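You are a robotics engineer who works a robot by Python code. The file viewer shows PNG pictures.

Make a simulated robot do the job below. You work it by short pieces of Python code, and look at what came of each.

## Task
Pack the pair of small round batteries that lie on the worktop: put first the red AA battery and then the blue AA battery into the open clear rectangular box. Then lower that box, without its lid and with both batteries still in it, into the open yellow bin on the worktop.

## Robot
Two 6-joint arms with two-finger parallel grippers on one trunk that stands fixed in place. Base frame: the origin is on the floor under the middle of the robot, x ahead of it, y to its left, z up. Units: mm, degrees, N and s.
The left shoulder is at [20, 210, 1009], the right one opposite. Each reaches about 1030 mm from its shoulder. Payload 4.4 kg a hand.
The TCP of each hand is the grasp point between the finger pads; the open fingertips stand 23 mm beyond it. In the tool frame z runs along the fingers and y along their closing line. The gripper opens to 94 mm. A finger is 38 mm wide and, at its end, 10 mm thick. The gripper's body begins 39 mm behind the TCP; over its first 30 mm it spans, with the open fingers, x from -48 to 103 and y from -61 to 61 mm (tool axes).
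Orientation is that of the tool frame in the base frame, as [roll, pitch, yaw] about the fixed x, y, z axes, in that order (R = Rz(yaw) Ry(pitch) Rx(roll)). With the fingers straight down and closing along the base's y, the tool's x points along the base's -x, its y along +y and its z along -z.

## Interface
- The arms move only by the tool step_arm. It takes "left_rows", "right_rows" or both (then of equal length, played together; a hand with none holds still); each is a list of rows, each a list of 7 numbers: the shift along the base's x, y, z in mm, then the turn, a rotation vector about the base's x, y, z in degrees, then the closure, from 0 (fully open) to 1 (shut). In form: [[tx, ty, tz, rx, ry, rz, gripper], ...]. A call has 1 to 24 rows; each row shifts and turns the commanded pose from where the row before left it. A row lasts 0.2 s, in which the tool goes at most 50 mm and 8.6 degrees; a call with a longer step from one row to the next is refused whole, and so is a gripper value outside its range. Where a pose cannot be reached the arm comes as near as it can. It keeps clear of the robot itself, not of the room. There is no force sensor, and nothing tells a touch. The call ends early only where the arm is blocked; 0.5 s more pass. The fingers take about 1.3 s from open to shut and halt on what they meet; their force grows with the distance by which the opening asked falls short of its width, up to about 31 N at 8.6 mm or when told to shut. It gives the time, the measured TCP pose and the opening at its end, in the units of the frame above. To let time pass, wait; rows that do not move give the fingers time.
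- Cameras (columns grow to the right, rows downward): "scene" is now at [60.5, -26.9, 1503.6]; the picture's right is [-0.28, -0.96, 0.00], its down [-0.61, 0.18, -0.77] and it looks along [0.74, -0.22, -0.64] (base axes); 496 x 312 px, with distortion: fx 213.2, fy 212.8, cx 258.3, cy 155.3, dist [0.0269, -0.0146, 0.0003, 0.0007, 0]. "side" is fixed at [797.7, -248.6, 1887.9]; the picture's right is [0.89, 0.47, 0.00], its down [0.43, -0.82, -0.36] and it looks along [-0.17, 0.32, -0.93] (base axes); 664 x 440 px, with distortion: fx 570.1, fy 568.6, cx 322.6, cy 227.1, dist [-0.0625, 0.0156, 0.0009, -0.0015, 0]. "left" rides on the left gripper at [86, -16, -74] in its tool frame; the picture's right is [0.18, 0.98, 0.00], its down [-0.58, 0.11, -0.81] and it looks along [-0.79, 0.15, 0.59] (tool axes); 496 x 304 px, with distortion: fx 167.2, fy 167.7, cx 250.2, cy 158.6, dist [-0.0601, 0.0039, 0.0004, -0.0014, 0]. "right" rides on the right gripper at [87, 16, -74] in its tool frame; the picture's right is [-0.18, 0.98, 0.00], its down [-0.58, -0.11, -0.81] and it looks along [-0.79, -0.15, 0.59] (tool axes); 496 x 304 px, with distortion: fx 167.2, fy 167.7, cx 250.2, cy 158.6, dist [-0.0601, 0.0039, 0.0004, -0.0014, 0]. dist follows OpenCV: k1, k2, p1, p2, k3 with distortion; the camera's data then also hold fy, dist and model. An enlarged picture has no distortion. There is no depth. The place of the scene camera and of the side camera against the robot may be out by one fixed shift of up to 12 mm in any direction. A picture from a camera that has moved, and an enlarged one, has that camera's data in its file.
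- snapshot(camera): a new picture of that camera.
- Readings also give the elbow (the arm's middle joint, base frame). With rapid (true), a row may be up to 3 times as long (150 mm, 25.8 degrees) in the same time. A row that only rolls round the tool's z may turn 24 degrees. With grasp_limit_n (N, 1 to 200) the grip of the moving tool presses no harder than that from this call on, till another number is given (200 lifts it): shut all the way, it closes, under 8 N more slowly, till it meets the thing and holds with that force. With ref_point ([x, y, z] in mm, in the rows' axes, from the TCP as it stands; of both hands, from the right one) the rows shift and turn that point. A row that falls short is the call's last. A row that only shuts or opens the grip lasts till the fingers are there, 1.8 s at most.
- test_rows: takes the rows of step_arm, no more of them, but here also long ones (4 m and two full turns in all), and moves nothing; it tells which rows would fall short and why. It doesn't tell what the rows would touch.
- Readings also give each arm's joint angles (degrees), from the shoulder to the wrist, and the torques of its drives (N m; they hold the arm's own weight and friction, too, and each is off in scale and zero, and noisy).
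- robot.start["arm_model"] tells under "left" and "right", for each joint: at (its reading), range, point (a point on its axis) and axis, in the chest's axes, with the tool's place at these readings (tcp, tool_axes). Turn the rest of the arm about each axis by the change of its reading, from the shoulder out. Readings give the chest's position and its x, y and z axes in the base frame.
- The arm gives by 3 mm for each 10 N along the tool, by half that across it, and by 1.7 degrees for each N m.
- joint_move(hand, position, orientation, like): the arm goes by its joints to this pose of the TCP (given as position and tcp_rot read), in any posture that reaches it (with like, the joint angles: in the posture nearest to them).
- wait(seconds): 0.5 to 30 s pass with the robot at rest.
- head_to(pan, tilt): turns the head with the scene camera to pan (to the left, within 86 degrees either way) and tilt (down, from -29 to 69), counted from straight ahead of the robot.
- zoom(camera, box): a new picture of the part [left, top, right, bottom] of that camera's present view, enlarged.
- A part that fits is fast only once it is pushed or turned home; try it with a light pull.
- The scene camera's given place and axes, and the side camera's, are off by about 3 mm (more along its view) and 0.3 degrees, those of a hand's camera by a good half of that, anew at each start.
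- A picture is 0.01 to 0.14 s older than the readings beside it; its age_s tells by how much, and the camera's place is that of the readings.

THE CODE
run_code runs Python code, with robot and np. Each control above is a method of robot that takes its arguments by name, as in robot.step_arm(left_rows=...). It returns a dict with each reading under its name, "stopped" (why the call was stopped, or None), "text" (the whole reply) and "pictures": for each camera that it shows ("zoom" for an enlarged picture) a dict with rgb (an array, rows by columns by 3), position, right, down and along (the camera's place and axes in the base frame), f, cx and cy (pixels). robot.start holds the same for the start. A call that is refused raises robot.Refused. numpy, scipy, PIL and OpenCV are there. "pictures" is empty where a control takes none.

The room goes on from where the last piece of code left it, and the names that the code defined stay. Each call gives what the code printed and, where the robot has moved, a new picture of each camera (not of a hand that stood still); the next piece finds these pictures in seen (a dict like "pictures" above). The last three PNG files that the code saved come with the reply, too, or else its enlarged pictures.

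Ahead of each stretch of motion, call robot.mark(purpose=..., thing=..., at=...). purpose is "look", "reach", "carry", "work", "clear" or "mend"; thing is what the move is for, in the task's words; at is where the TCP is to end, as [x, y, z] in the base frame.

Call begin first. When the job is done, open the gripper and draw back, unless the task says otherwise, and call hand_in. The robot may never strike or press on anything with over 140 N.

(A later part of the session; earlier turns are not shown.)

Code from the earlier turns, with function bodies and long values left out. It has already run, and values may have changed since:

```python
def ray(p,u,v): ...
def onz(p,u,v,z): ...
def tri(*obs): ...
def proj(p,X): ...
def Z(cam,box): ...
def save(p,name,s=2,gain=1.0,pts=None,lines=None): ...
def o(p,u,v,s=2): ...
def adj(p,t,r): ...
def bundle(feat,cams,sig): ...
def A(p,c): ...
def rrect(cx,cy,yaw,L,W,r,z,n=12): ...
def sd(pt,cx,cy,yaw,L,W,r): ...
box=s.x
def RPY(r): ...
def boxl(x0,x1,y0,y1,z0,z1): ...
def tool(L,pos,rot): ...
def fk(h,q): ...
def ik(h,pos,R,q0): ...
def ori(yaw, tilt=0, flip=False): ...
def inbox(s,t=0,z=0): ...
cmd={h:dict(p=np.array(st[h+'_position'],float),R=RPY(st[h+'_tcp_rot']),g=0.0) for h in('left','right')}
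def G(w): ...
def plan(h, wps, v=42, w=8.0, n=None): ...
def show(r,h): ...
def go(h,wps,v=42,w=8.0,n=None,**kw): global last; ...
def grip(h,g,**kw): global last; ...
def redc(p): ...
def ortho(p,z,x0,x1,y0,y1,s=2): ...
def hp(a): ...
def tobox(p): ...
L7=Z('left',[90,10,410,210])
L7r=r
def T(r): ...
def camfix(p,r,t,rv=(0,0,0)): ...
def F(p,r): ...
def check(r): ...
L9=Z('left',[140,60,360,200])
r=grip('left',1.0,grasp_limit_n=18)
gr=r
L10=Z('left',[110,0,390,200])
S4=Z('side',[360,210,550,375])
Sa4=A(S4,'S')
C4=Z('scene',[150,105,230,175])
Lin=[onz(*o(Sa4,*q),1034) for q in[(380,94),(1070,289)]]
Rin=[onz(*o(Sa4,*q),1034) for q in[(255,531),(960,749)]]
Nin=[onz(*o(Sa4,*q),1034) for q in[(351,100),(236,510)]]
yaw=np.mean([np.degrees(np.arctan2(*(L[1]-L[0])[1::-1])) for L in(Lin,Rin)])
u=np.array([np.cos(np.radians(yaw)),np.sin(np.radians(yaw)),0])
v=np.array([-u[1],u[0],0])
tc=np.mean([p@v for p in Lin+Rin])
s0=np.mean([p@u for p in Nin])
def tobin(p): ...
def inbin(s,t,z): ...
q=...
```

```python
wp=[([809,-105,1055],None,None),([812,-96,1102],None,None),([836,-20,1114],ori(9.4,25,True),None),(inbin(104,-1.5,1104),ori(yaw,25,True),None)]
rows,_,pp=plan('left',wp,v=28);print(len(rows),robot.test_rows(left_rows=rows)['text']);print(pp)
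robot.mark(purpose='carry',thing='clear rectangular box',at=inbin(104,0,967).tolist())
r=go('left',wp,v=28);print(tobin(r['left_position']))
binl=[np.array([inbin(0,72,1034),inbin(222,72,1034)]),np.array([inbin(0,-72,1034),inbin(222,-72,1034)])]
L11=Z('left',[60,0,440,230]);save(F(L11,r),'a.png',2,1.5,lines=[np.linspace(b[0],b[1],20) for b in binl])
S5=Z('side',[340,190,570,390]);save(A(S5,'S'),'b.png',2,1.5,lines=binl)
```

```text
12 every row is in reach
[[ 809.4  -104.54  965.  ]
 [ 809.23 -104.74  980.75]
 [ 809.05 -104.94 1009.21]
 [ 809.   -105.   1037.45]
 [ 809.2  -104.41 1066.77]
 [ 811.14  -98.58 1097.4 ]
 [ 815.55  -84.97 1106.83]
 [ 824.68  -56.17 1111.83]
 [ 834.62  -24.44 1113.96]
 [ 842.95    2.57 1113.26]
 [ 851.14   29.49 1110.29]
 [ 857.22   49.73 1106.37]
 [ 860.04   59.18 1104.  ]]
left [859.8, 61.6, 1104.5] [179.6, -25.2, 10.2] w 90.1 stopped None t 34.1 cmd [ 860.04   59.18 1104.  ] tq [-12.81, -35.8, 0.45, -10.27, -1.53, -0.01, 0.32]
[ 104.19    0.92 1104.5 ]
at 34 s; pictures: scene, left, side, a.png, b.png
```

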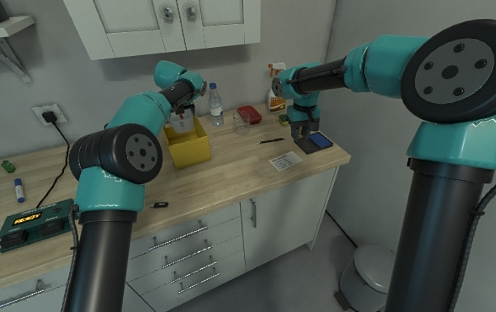

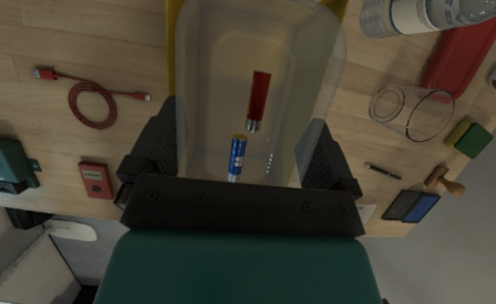

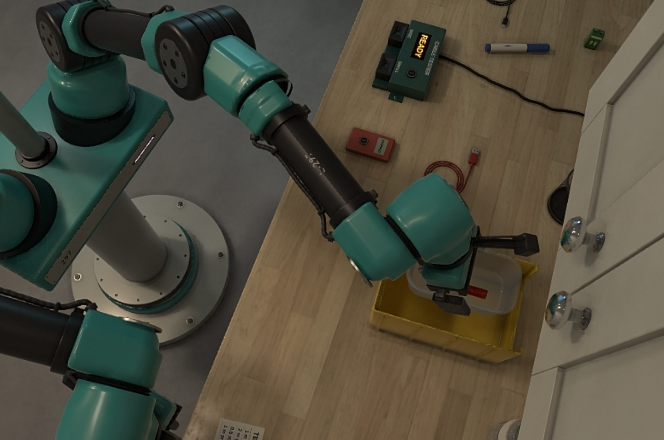

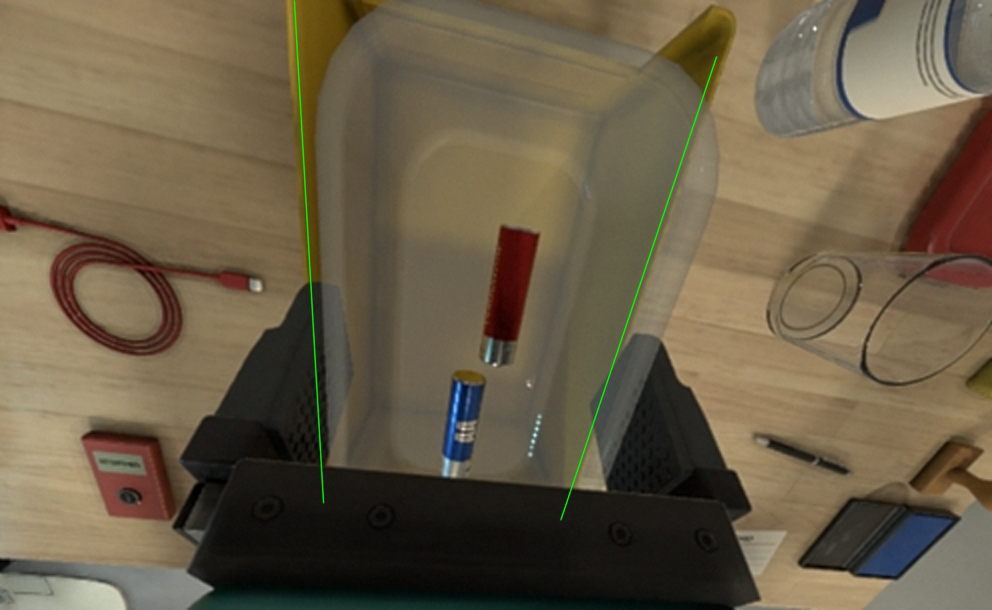

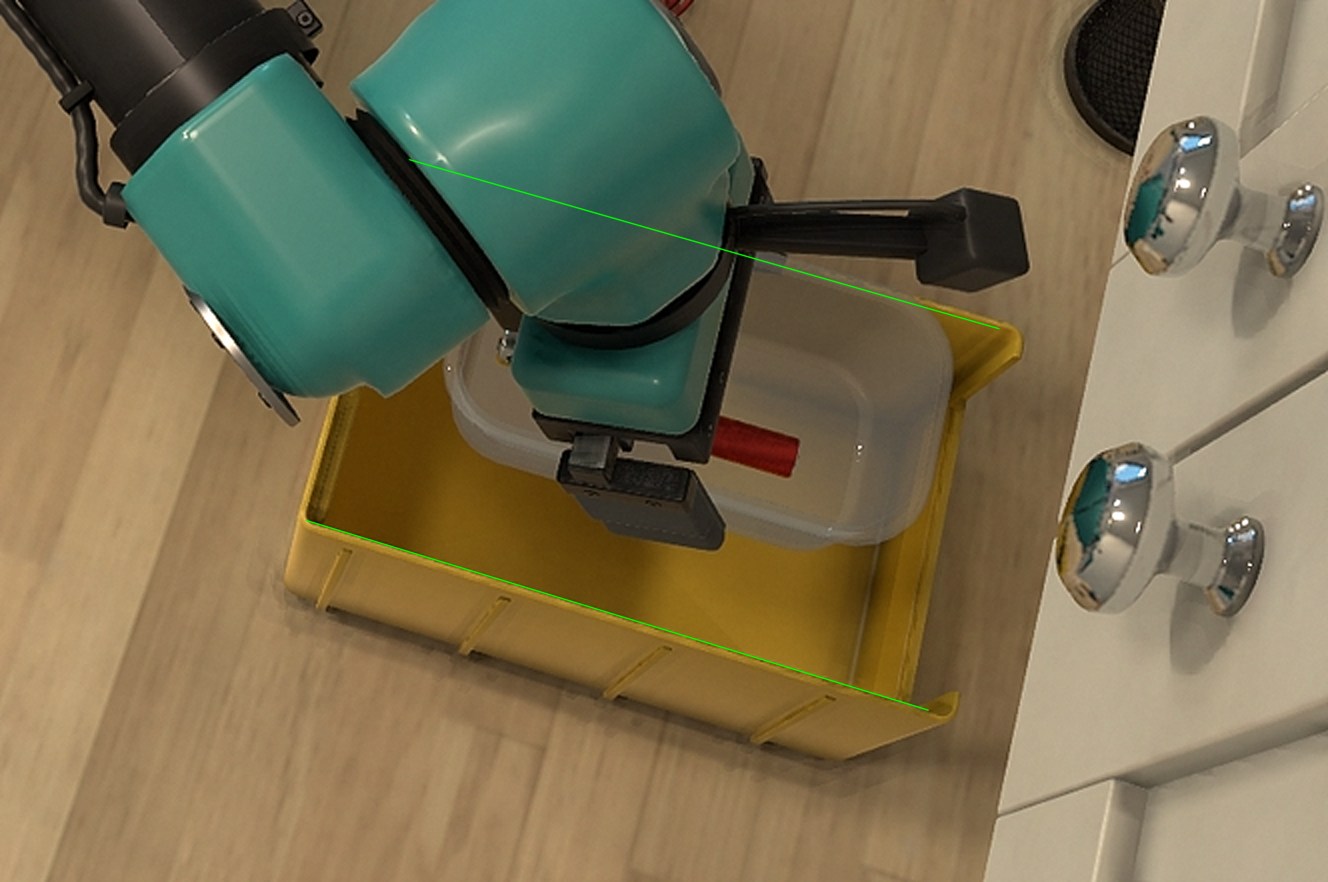

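```python
robot.mark(purpose='carry',thing='clear rectangular box',at=inbin(104,0,966.5).tolist())
r=go('left',[(inbin(104,-1.5,967),None,None)],v=20);print(tobin(r['left_position']))
L12=Z('left',[60,0,440,230]);save(F(L12,r),'a.png',2,1.5)
S6=Z('side',[340,190,570,390]);save(A(S6,'S'),'b.png',2,1.5,lines=binl)
```

```text
left [861.3, 59.8, 969.4] [179.8, -25.0, 10.2] w 90.1 stopped None t 36.2 cmd [860.04  59.18 967.  ] tq [-13.33, -35.12, 0.56, -9.55, -1.22, 0.21, 0.39]
[105.35  -1.11 969.4 ]
at 36 s; pictures: scene, left, side, a.png, b.png
```

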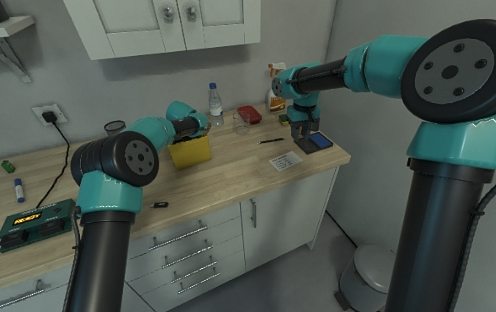

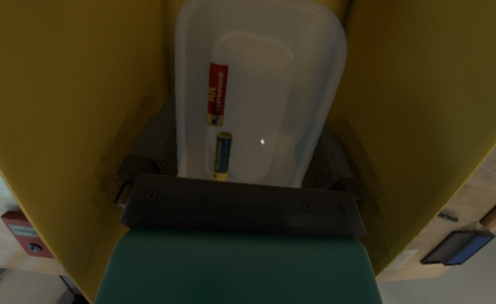

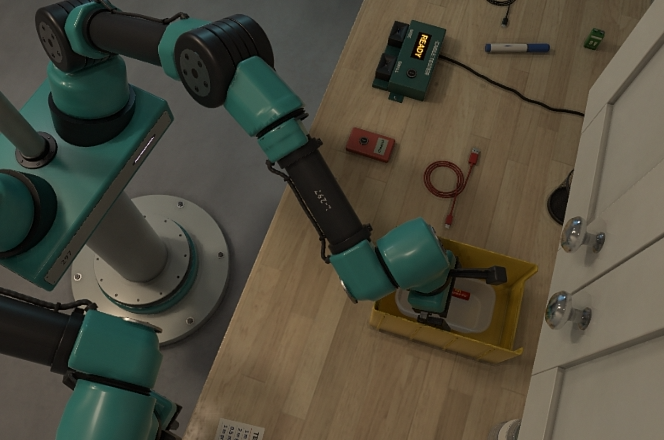

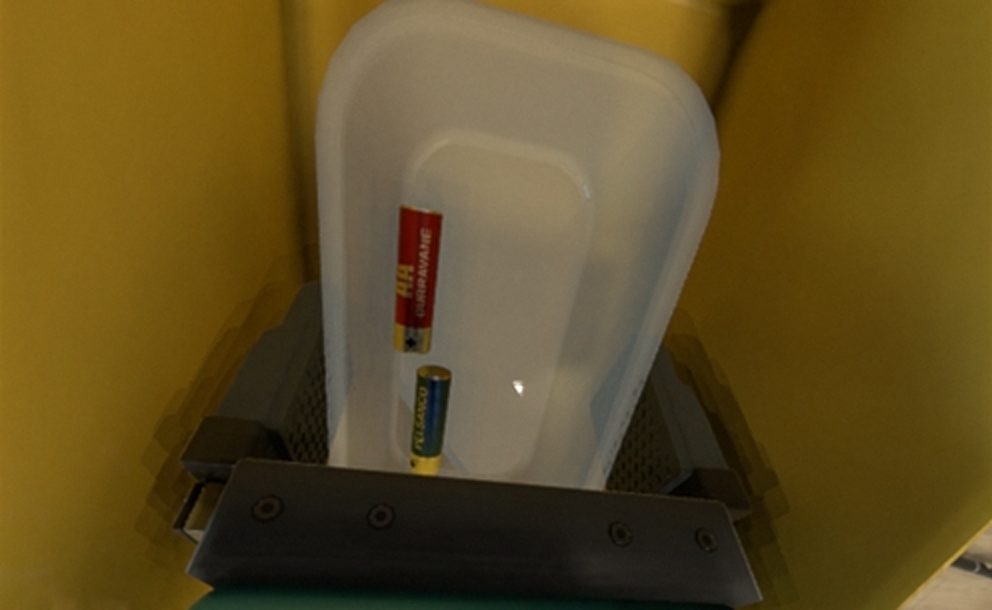

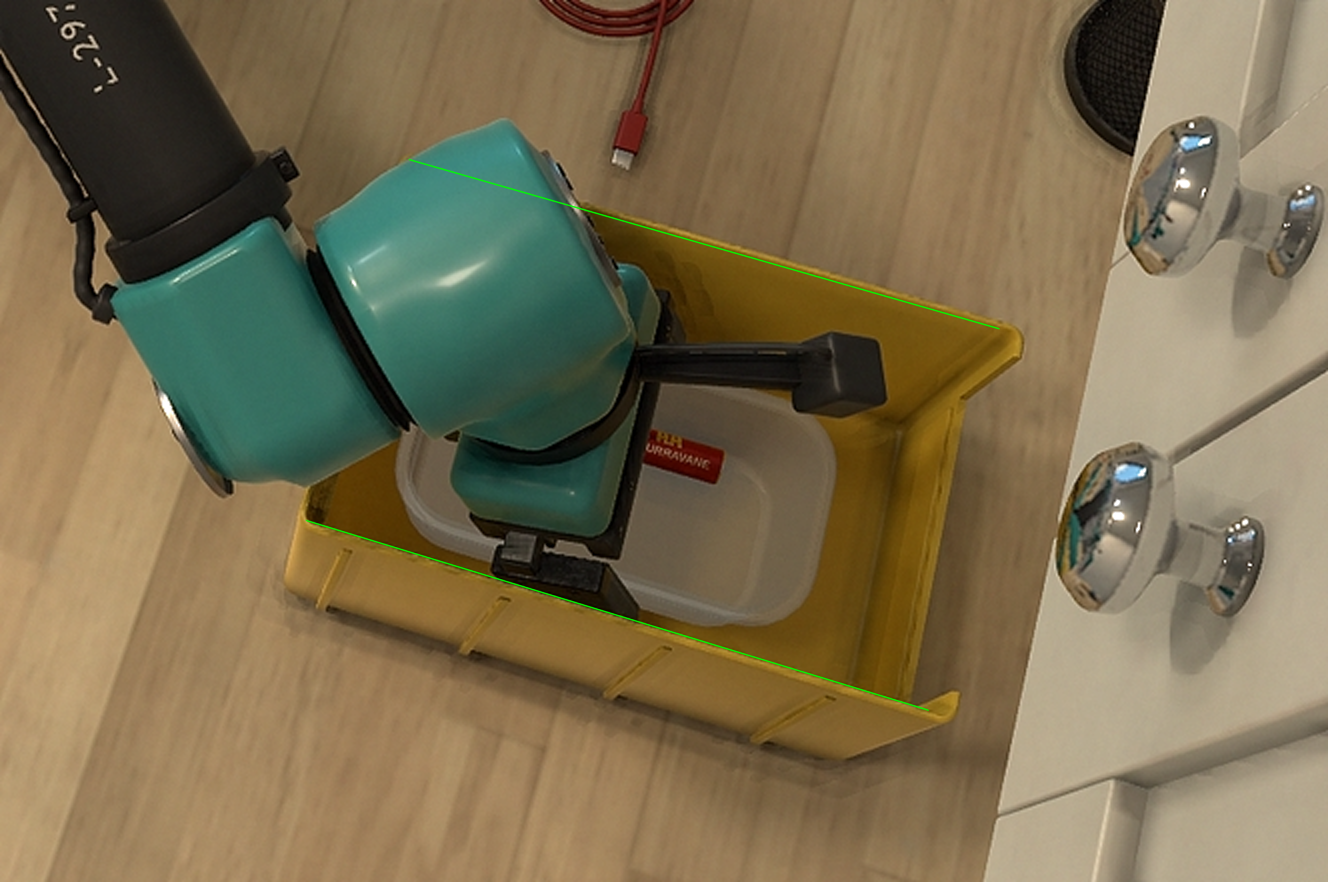

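```python
r=go('left',[(inbin(104,-1.5,964),None,None)],n=1);print(tobin(r['left_position']))
```

```text
left [861.3, 59.7, 969.3] [179.9, -25.0, 10.1] w 90.1 stopped None t 36.6 cmd [860.04  59.18 964.  ] tq [-10.3, -30.19, 1.23, -7.44, -0.41, 0.52, 0.29]
[105.33  -1.21 969.3 ]
at 37 s; pictures: scene, side
```

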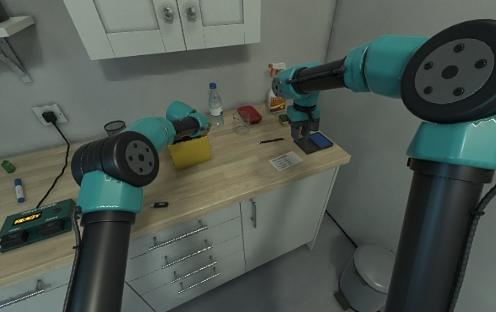

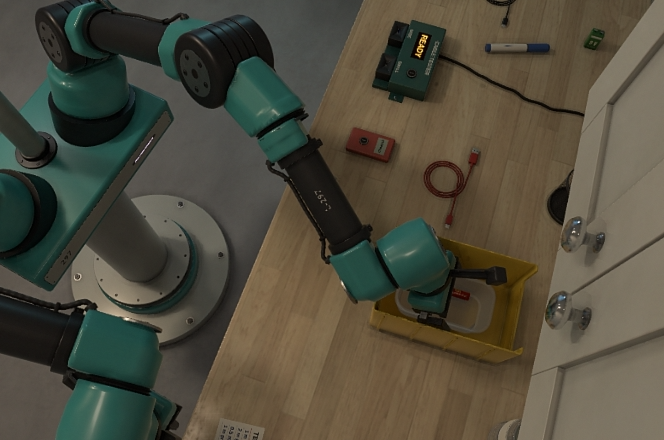

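```python
robot.mark(purpose='clear',thing='clear rectangular box',at=[650,150,1180])
tgt=inbin(104.5,-2.2,968.5);d=tgt-cmd['left']['p']
r=robot.step_arm(left_rows=[[*d,0,0,0,0.0],[0,0,0,0,0,0,0.0],[0,0,0,0,0,0,0.0]]);cmd['left'].update(p=tgt,g=0.0);show(r,'left');print(tobin(r['left_position']))
L13=Z('left',[60,0,440,230]);save(F(L13,r),'a.png',2,1.5)
```

```text
left [861.2, 59.6, 969.1] [180.0, -24.9, 10.1] w 94.3 stopped None t 37.3 cmd [860.65  58.58 968.5 ] tq [-13.01, -35.53, 0.97, -9.14, -1.24, 0.13, 0.34]
[105.22  -1.29 969.1 ]
at 37 s; pictures: scene, left, side, a.png
```

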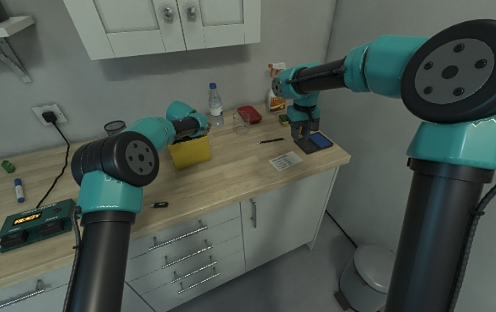

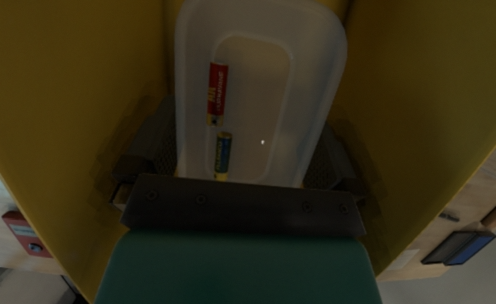

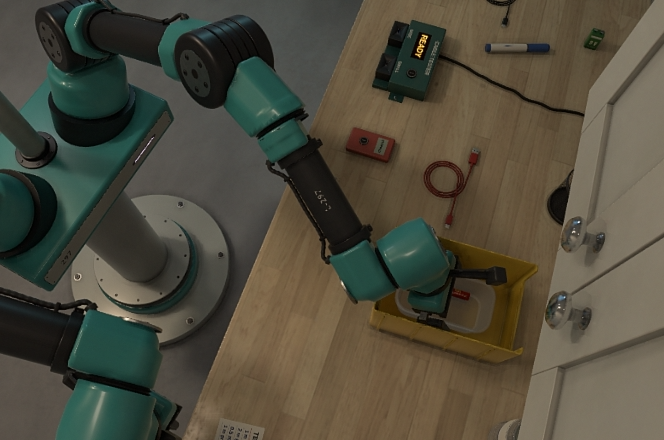

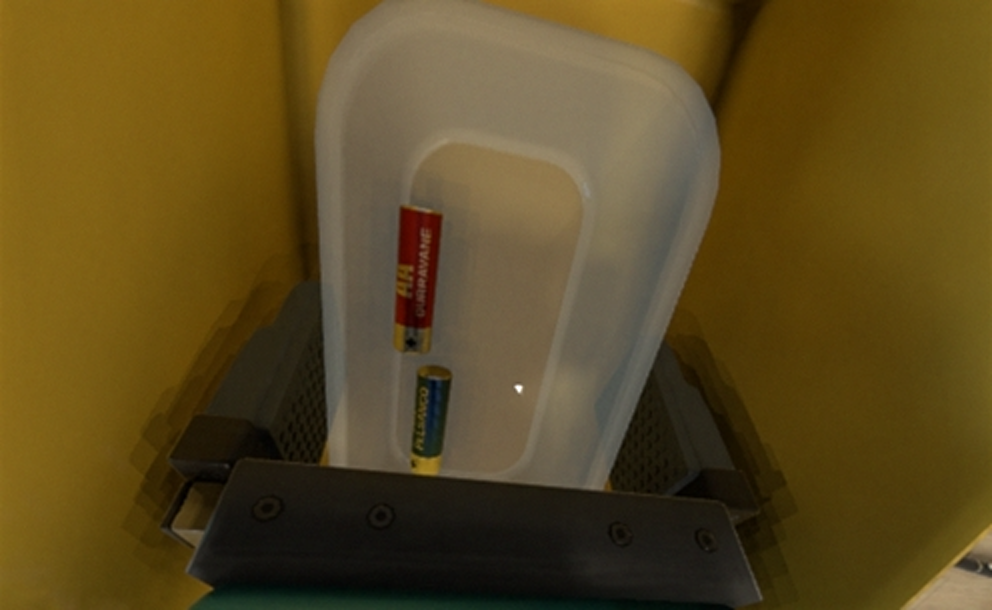

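```python
wp=[(inbin(104.5,-2.2,1010),None,None),(inbin(104,-2.2,1075),None,None),(inbin(70,2,1120),None,None),([620,190,1170],None,None)]
rows,_,pp=plan('left',wp,v=32);print(len(rows),robot.test_rows(left_rows=rows)['text']);print(np.array([tobin(p) for p in pp]))
robot.mark(purpose='clear',thing='clear rectangular box',at=[620,190,1170])
r=go('left',wp,v=32)
S7=Z('side',[340,190,570,390]);save(A(S7,'S'),'a.png',2,1.5,lines=binl)
C7=Z('scene',[100,80,340,215]);save(C7,'b.png',2,1.3)
```

```text
15 every row is in reach
[[ 104.5    -2.2   968.5 ]
 [ 104.5    -2.2   985.16]
 [ 104.5    -2.2  1015.5 ]
 [ 104.35   -2.2  1046.77]
 [ 103.96   -2.2  1075.91]
 [  89.32   -0.68 1103.8 ]
 [  66.64    2.66 1121.83]
 [  46.43    9.23 1132.23]
 [  26.03   20.11 1141.56]
 [   5.32   35.11 1149.73]
 [ -15.8    54.08 1156.64]
 [ -37.46   76.84 1162.22]
 [ -59.76  103.21 1166.36]
 [ -82.82  133.03 1168.98]
 [-100.68  157.55 1169.9 ]
 [-109.2   169.6  1170.  ]]
left [623.0, 192.0, 1169.2] [179.9, -24.9, 10.1] w 94.3 stopped None t 40.7 cmd [ 620.  190. 1170.] tq [-7.33, -18.14, -0.08, -10.11, -1.11, 0.23, 0.31]
at 41 s; pictures: scene, left, side, a.png, b.png
```

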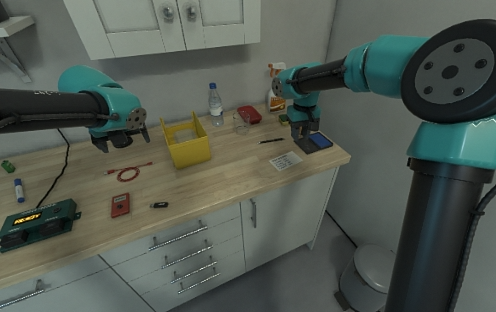

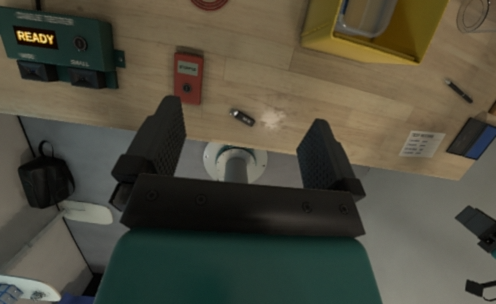

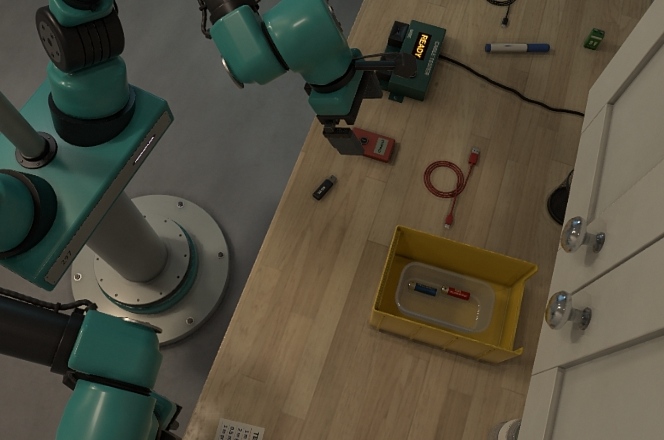

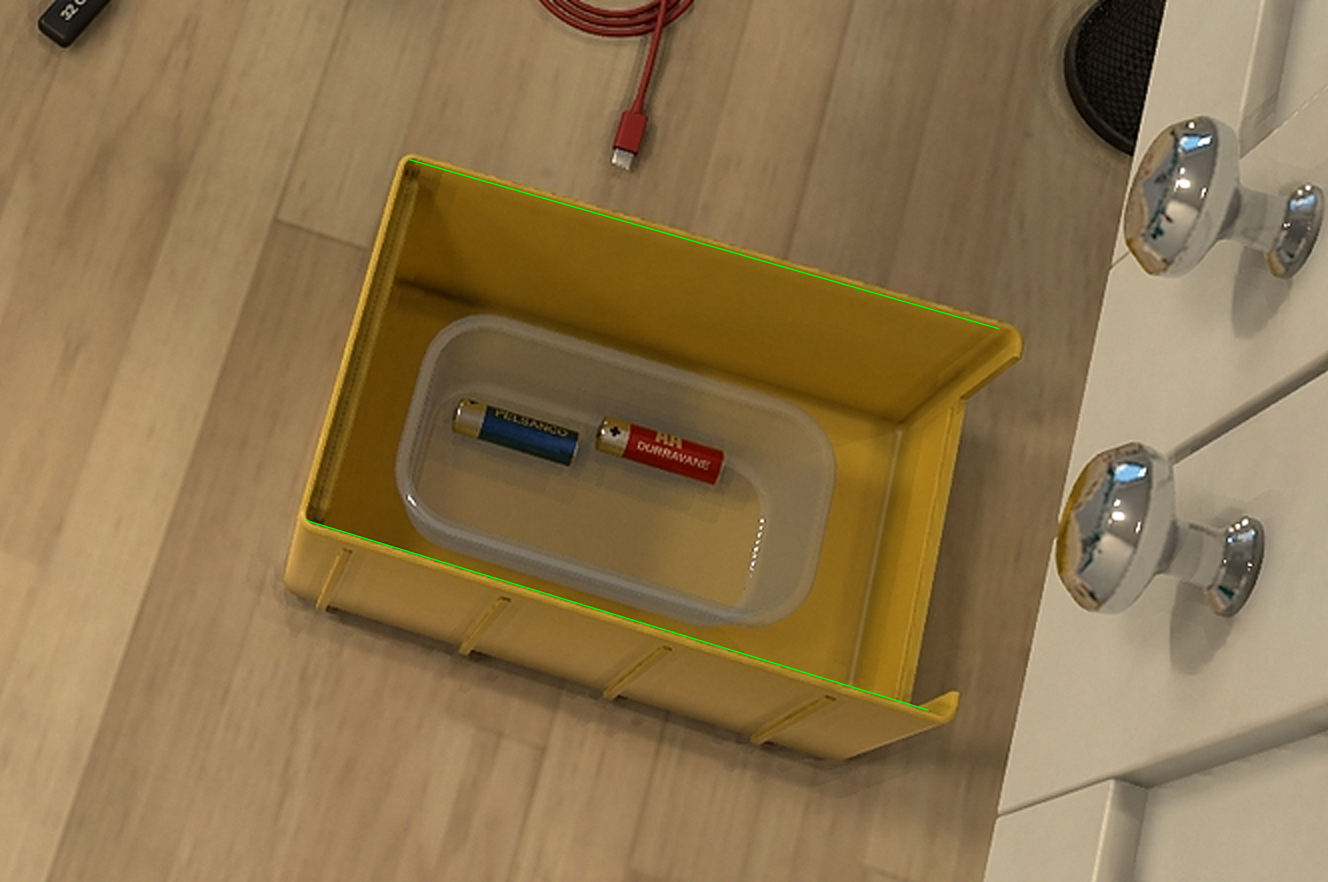

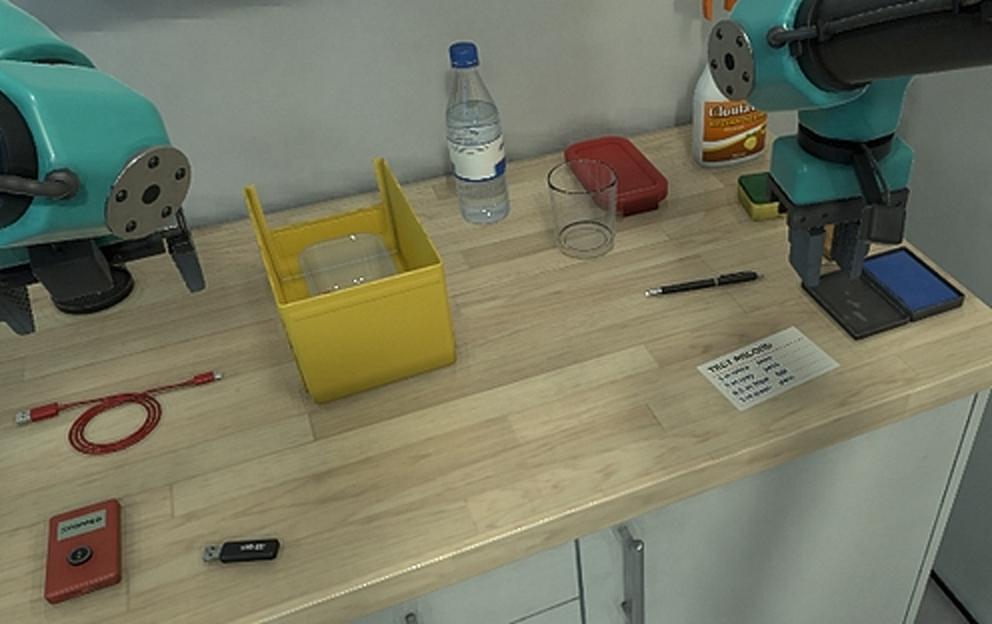

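```python
robot.mark(purpose='clear',thing='red AA battery',at=cmd['right']['p'].tolist())
r=grip('right',0.0)
```

```text
right [590.1, -328.3, 1110.7] [179.9, 0.3, -179.9] w 94.1 stopped None t 42.1 cmd [ 590. -330. 1110.] tq [-7.46, -22.71, 0.05, -9.7, -1.17, -0.02, -0.08]
at 42 s; pictures: scene, right, side
```

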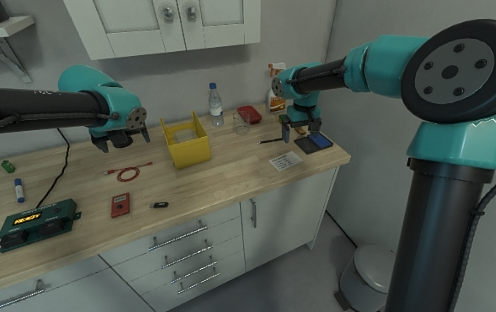

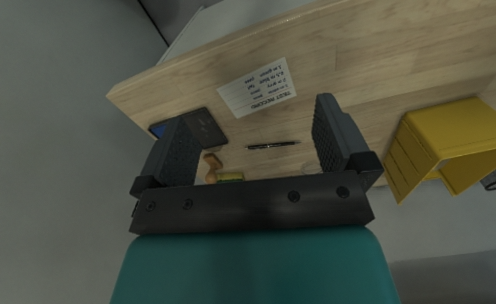

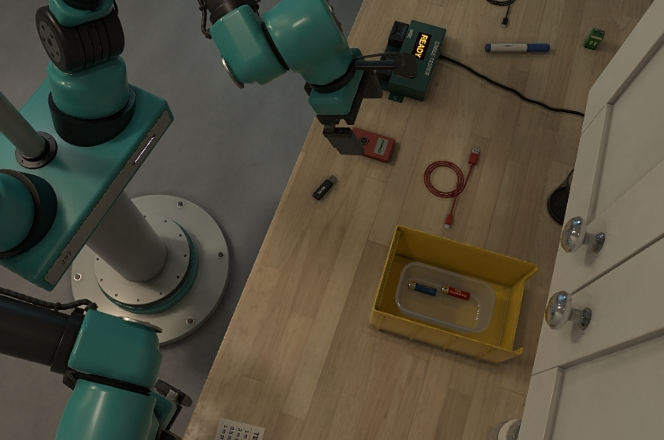

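Request:
hand_in()

```text
Handed in.
```

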